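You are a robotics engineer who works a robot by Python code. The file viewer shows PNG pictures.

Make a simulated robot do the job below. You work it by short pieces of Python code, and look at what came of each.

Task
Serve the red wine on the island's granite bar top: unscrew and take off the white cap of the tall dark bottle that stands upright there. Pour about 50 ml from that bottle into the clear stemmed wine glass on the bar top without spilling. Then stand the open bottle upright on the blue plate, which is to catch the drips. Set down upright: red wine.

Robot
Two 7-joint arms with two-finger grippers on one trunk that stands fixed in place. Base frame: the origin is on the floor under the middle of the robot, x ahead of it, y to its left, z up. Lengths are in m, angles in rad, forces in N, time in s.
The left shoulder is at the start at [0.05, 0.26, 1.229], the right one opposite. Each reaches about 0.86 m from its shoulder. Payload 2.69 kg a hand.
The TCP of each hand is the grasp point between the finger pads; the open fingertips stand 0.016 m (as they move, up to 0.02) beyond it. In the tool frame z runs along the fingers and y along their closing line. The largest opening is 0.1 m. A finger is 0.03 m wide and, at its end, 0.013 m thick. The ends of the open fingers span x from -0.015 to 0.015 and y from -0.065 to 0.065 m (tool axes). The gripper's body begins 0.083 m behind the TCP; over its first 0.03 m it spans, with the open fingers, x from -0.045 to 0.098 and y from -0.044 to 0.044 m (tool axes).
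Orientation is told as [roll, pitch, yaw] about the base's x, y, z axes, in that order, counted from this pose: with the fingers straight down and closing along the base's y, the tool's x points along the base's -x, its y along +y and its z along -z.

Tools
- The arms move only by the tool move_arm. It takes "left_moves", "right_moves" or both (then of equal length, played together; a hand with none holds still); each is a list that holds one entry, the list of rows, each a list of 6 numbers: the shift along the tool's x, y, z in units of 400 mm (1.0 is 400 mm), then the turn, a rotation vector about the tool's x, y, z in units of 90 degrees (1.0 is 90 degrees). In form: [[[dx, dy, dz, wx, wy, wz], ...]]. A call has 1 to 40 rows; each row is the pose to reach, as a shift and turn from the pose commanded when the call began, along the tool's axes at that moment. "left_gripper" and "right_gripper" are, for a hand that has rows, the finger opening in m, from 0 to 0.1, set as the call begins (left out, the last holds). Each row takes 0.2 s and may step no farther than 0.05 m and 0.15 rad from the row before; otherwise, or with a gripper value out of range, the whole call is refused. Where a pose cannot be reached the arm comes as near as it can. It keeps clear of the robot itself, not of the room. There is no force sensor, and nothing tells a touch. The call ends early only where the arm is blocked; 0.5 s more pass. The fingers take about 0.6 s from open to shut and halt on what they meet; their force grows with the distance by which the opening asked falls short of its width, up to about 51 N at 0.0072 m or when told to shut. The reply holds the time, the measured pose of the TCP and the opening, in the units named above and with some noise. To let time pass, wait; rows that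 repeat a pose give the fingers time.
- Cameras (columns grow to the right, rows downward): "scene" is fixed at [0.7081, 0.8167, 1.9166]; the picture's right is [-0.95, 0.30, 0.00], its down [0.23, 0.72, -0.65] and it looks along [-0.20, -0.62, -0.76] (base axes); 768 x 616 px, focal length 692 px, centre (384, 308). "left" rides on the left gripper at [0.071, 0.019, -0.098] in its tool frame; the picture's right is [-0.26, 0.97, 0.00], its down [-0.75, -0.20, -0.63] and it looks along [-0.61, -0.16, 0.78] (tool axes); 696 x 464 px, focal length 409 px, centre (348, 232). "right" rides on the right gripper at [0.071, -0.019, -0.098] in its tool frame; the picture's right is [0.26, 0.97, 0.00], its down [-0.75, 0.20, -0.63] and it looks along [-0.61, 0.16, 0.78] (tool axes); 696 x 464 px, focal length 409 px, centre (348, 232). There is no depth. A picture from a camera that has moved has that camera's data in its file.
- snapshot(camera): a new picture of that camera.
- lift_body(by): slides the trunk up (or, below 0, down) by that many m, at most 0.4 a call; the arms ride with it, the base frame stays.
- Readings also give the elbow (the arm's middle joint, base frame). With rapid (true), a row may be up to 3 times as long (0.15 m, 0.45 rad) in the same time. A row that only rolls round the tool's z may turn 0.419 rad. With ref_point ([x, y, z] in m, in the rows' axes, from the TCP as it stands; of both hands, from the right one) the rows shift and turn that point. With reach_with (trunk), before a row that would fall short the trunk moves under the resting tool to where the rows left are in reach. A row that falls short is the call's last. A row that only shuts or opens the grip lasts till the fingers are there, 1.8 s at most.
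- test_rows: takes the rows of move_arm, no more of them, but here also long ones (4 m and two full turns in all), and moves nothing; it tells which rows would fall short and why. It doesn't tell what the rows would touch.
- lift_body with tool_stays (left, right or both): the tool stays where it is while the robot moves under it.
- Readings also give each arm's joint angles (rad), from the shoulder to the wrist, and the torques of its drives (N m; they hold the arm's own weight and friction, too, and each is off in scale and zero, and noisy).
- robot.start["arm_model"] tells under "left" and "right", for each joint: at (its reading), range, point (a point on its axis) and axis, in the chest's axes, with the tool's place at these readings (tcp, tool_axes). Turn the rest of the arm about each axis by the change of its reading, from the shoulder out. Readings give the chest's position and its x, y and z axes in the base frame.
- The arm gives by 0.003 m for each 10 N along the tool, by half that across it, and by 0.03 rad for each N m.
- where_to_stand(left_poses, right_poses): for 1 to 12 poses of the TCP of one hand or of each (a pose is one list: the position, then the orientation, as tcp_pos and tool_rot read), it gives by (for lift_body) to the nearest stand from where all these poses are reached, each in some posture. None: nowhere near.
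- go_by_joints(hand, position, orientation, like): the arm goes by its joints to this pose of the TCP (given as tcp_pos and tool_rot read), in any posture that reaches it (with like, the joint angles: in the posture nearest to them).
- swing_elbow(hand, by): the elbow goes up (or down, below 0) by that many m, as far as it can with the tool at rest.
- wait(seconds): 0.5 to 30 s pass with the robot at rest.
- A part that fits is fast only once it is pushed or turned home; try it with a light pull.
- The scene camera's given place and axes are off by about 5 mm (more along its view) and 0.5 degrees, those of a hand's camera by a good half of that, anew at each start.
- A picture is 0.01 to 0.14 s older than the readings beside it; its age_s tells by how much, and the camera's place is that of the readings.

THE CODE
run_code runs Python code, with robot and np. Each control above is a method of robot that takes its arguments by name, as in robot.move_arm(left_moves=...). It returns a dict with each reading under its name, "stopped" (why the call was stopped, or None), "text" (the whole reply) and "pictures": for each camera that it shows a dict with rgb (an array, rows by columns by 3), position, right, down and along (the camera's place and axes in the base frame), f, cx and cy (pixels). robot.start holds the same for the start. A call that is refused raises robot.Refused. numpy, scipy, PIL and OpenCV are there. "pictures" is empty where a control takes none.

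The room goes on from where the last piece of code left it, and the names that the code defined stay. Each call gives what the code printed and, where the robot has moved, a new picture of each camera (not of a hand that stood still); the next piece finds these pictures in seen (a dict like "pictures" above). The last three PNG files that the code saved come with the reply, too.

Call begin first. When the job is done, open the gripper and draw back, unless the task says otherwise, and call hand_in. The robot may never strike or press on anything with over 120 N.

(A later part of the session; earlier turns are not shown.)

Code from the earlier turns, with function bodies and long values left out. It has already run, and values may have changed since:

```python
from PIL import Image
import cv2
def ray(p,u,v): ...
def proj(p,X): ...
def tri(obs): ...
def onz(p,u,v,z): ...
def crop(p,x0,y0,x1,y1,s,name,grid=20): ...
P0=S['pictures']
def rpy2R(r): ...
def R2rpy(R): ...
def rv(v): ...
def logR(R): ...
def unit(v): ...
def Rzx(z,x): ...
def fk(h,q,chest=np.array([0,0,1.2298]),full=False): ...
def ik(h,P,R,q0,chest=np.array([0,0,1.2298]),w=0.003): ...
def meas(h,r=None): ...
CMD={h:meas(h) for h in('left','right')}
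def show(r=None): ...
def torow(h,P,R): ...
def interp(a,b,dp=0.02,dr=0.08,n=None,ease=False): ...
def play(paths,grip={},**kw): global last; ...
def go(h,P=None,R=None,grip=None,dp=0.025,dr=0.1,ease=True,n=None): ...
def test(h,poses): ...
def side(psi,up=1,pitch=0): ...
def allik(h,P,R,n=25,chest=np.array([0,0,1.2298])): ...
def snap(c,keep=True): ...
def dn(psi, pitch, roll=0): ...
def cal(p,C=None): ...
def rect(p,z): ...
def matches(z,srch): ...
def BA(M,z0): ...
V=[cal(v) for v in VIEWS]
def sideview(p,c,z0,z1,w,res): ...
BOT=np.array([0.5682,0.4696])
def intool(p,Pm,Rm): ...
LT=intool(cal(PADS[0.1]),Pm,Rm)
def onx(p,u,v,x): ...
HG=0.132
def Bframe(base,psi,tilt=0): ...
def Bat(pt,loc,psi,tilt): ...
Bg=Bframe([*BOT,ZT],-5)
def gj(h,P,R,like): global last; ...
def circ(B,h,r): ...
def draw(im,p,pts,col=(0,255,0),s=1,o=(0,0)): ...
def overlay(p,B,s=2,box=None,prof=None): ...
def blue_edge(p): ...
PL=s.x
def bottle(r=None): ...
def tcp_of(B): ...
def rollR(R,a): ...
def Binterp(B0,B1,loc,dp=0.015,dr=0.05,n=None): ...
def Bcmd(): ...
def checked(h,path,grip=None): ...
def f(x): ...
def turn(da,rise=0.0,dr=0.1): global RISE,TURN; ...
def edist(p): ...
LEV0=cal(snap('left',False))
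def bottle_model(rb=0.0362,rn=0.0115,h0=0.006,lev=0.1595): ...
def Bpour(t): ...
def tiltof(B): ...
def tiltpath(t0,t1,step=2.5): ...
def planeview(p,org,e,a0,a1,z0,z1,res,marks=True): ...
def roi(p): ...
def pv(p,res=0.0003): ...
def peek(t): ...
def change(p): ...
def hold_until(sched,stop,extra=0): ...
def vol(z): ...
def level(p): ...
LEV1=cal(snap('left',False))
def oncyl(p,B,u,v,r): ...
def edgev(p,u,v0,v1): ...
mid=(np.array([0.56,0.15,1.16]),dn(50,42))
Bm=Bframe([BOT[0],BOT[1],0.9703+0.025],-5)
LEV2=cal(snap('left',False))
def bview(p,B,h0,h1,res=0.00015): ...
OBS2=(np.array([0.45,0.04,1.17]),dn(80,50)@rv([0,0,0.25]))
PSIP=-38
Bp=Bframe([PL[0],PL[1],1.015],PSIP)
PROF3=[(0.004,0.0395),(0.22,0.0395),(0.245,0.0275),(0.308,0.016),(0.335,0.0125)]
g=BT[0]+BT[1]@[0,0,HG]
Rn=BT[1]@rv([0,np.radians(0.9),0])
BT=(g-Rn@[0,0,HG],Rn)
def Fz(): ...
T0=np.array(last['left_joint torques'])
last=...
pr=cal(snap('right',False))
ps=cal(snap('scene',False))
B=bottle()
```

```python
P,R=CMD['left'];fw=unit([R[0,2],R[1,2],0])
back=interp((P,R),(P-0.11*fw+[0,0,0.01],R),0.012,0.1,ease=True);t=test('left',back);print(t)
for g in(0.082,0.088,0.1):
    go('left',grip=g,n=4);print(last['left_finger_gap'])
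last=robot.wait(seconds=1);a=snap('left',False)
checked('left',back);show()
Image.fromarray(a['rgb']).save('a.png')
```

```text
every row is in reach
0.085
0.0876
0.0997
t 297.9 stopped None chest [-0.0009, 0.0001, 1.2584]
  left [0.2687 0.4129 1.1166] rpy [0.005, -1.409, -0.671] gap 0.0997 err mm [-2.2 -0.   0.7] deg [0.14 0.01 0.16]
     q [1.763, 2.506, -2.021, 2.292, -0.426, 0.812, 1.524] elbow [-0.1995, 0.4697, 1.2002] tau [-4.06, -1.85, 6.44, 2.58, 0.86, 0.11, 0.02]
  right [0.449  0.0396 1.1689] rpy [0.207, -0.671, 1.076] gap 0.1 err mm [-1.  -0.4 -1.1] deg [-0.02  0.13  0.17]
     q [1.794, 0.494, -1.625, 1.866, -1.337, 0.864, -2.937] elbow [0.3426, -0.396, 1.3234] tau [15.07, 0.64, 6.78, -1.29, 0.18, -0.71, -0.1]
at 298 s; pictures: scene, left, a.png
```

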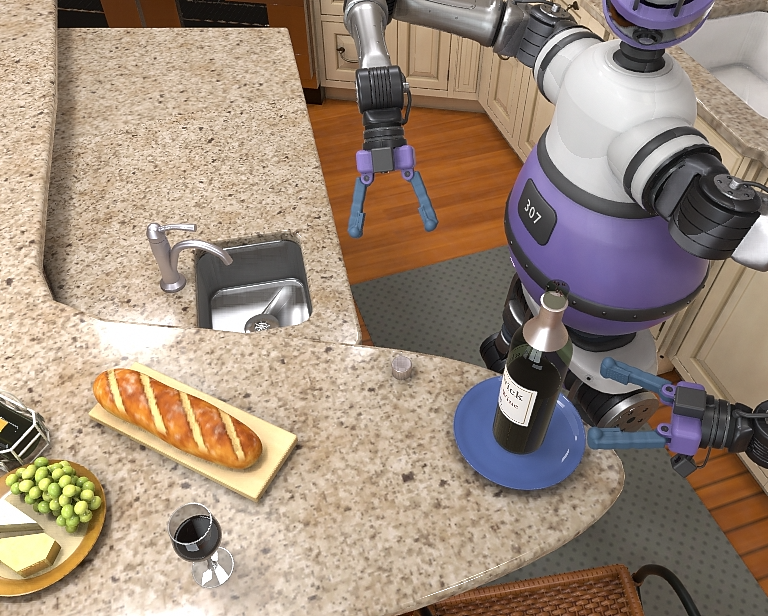

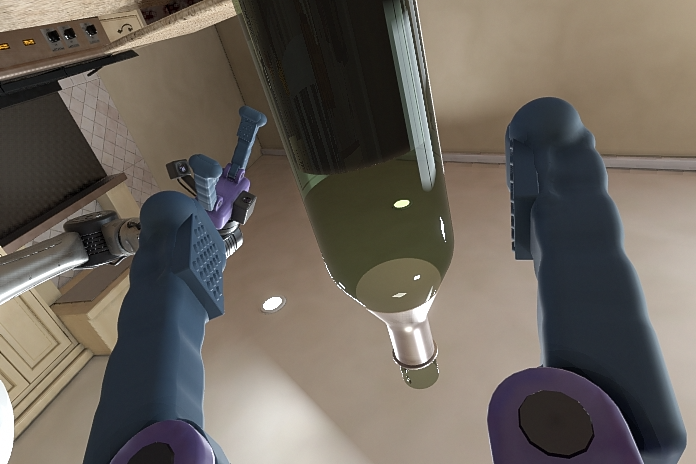

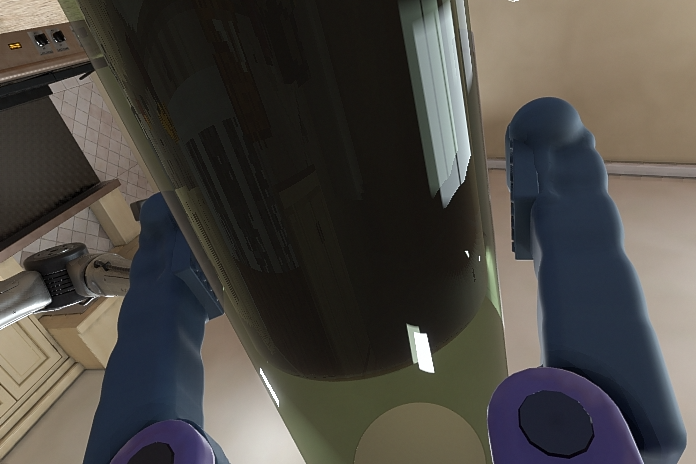

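```python
checked('left',interp(CMD['left'],(np.array([0.25,0.58,1.2]),dn(-25,15)),0.02,0.08,ease=True))
checked('right',interp(CMD['right'],(np.array([0.50,0.08,1.24]),dn(55,62)),0.03,0.1,ease=True))
last=robot.wait(seconds=4);show()
ps=snap('scene',False);pr=cal(snap('right',False))
A=cv2.GaussianBlur(P0['scene']['rgb'].astype(np.float32),(0,0),0.8);Bq=cv2.GaussianBlur(ps['rgb'].astype(np.float32),(0,0),0.8)
k=np.median((A/(Bq+1))[340:600,280:370].reshape(-1,3),0)
d=np.clip(np.abs(A-Bq*k)*3,0,255).astype(np.uint8)
Image.fromarray(cv2.resize(d[300:,:660],None,fx=2,fy=2)).save('a.png')
Image.fromarray(cv2.resize(ps['rgb'][280:,:660],None,fx=2,fy=2,interpolation=cv2.INTER_CUBIC)).save('b.png')
Image.fromarray(overlay(pr,Bframe([PL[0],PL[1],0.976],0),2,None,PROF3)[::-1,::-1]).save('c.png')
```

```text
t 307.0 stopped None chest [-0.0, -0.0005, 1.2666]
  left [0.2481 0.5805 1.2005] rpy [-0.005, -1.313, -0.437] gap 0.0997 err mm [-1.9  0.5  0.5] deg [-0.16 -0.18 -0.32]
     q [1.564, 2.459, -1.609, 1.922, -0.291, 0.99, 1.693] elbow [-0.1914, 0.4824, 1.2669] tau [-5.35, 0.15, 8.13, -0.03, 0.92, -0.11, -0.03]
  right [0.4988 0.0809 1.243 ] rpy [0.004, -0.491, 0.958] gap 0.1 err mm [-1.2  0.9  3. ] deg [ 0.22  0.09 -0.  ]
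     q [2.009, 0.195, -1.644, 1.529, -1.326, 1.147, -2.74] elbow [0.3482, -0.3043, 1.4029] tau [15.89, 2.12, 6.33, -2.72, 0.03, -0.45, -0.13]
at 307 s; pictures: scene, right, left, a.png, b.png, c.png
```

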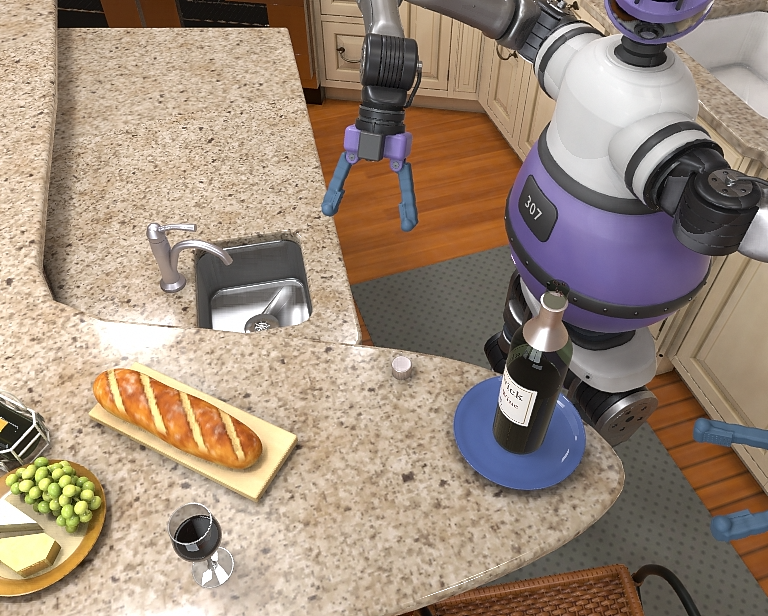

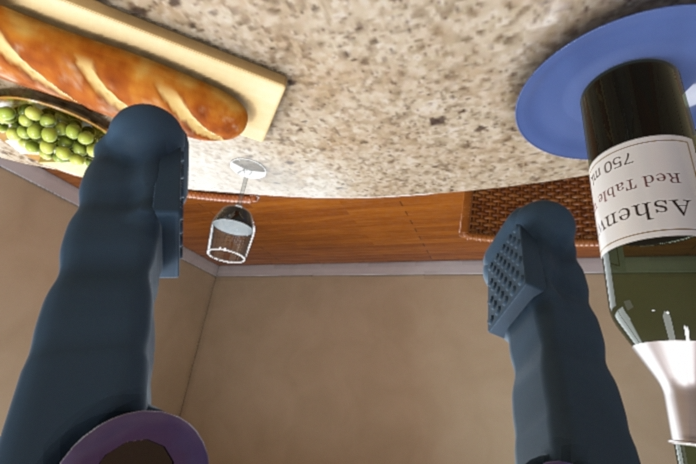

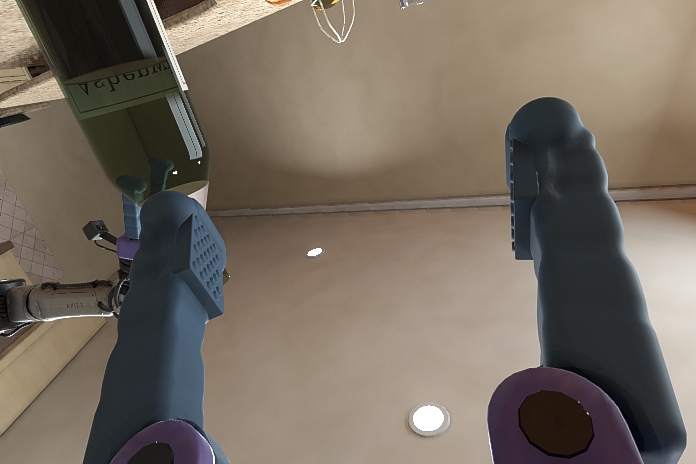

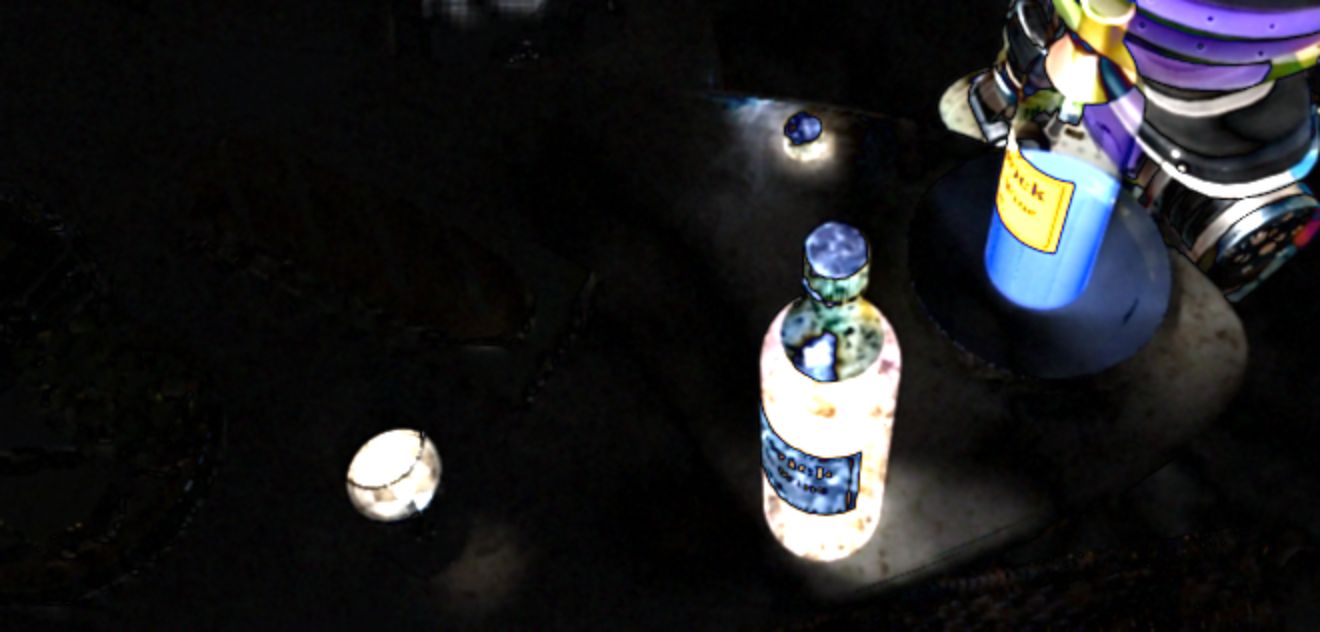

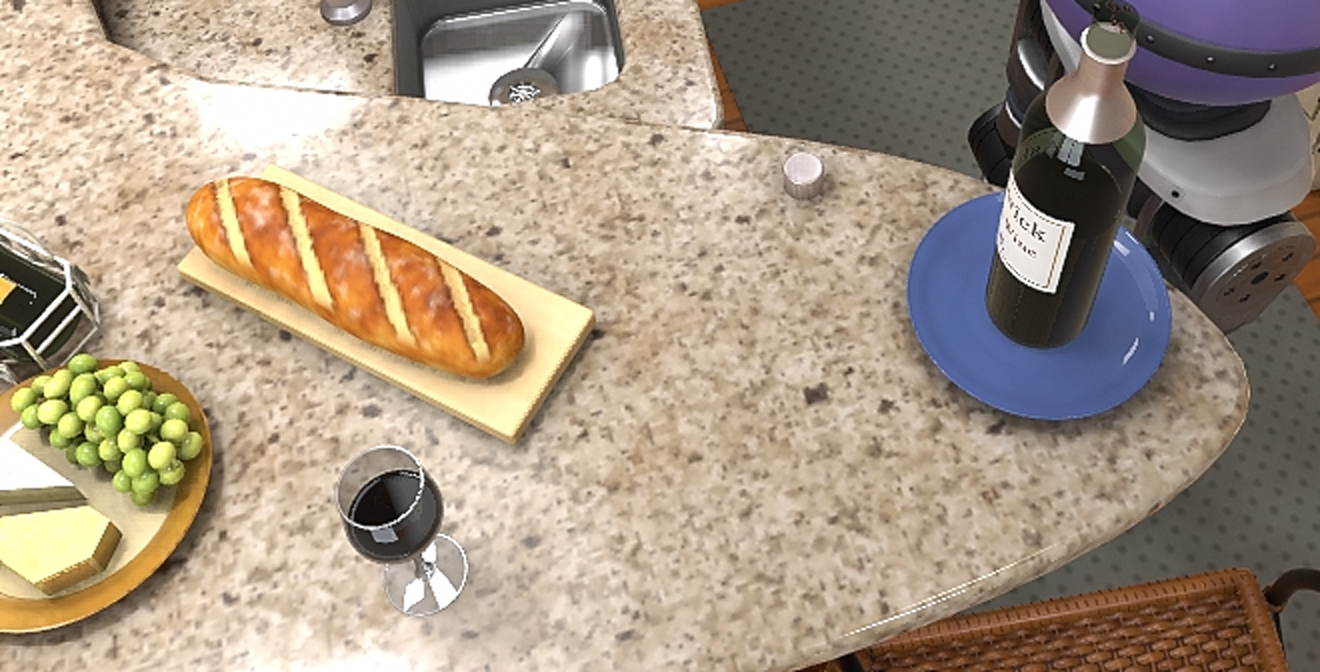

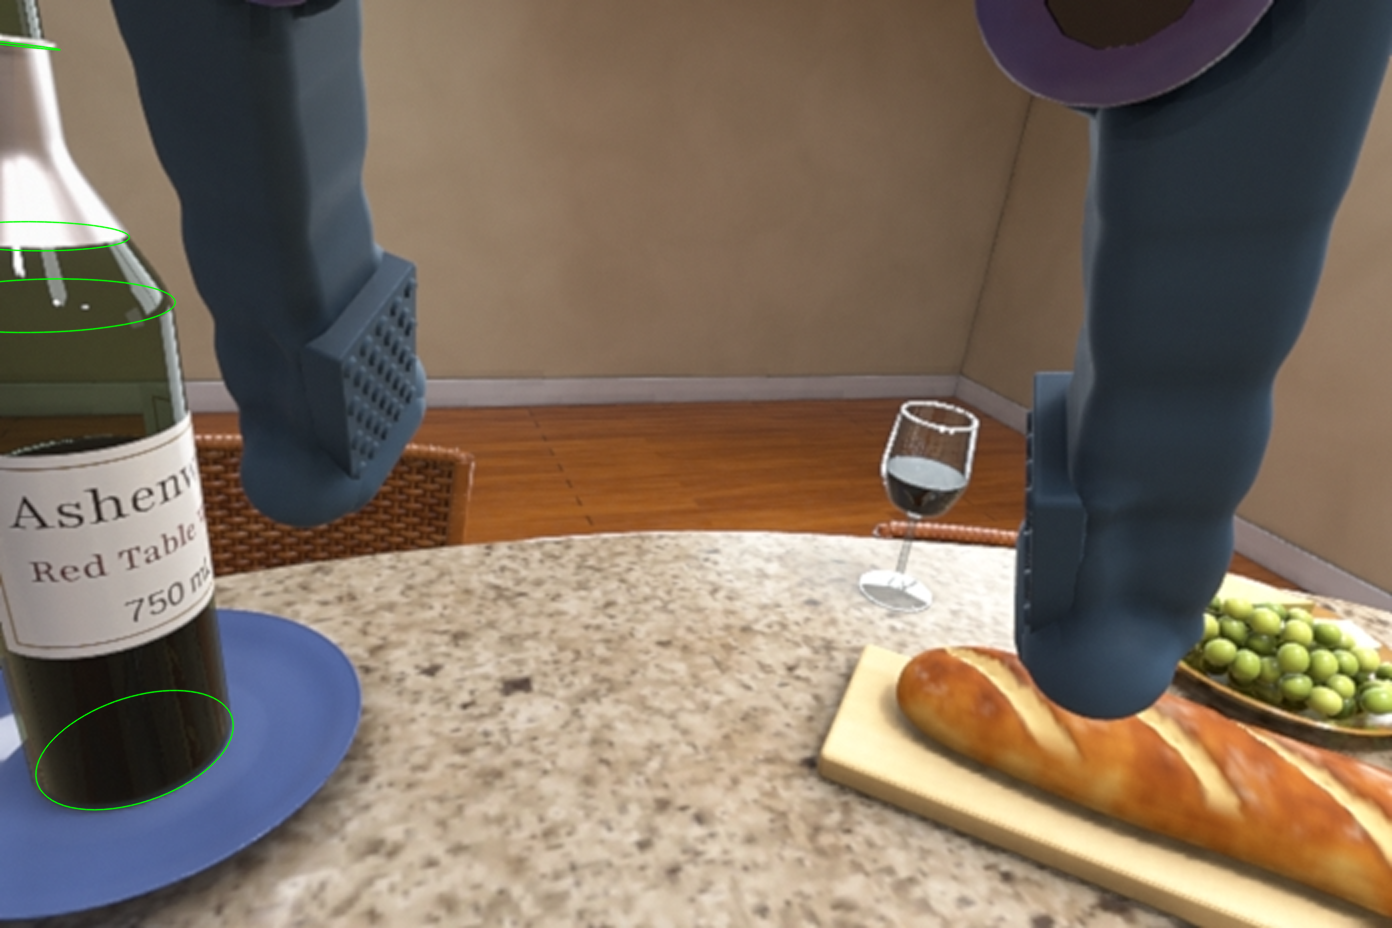

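Request:
hand_in()

```text
Handed in.
```

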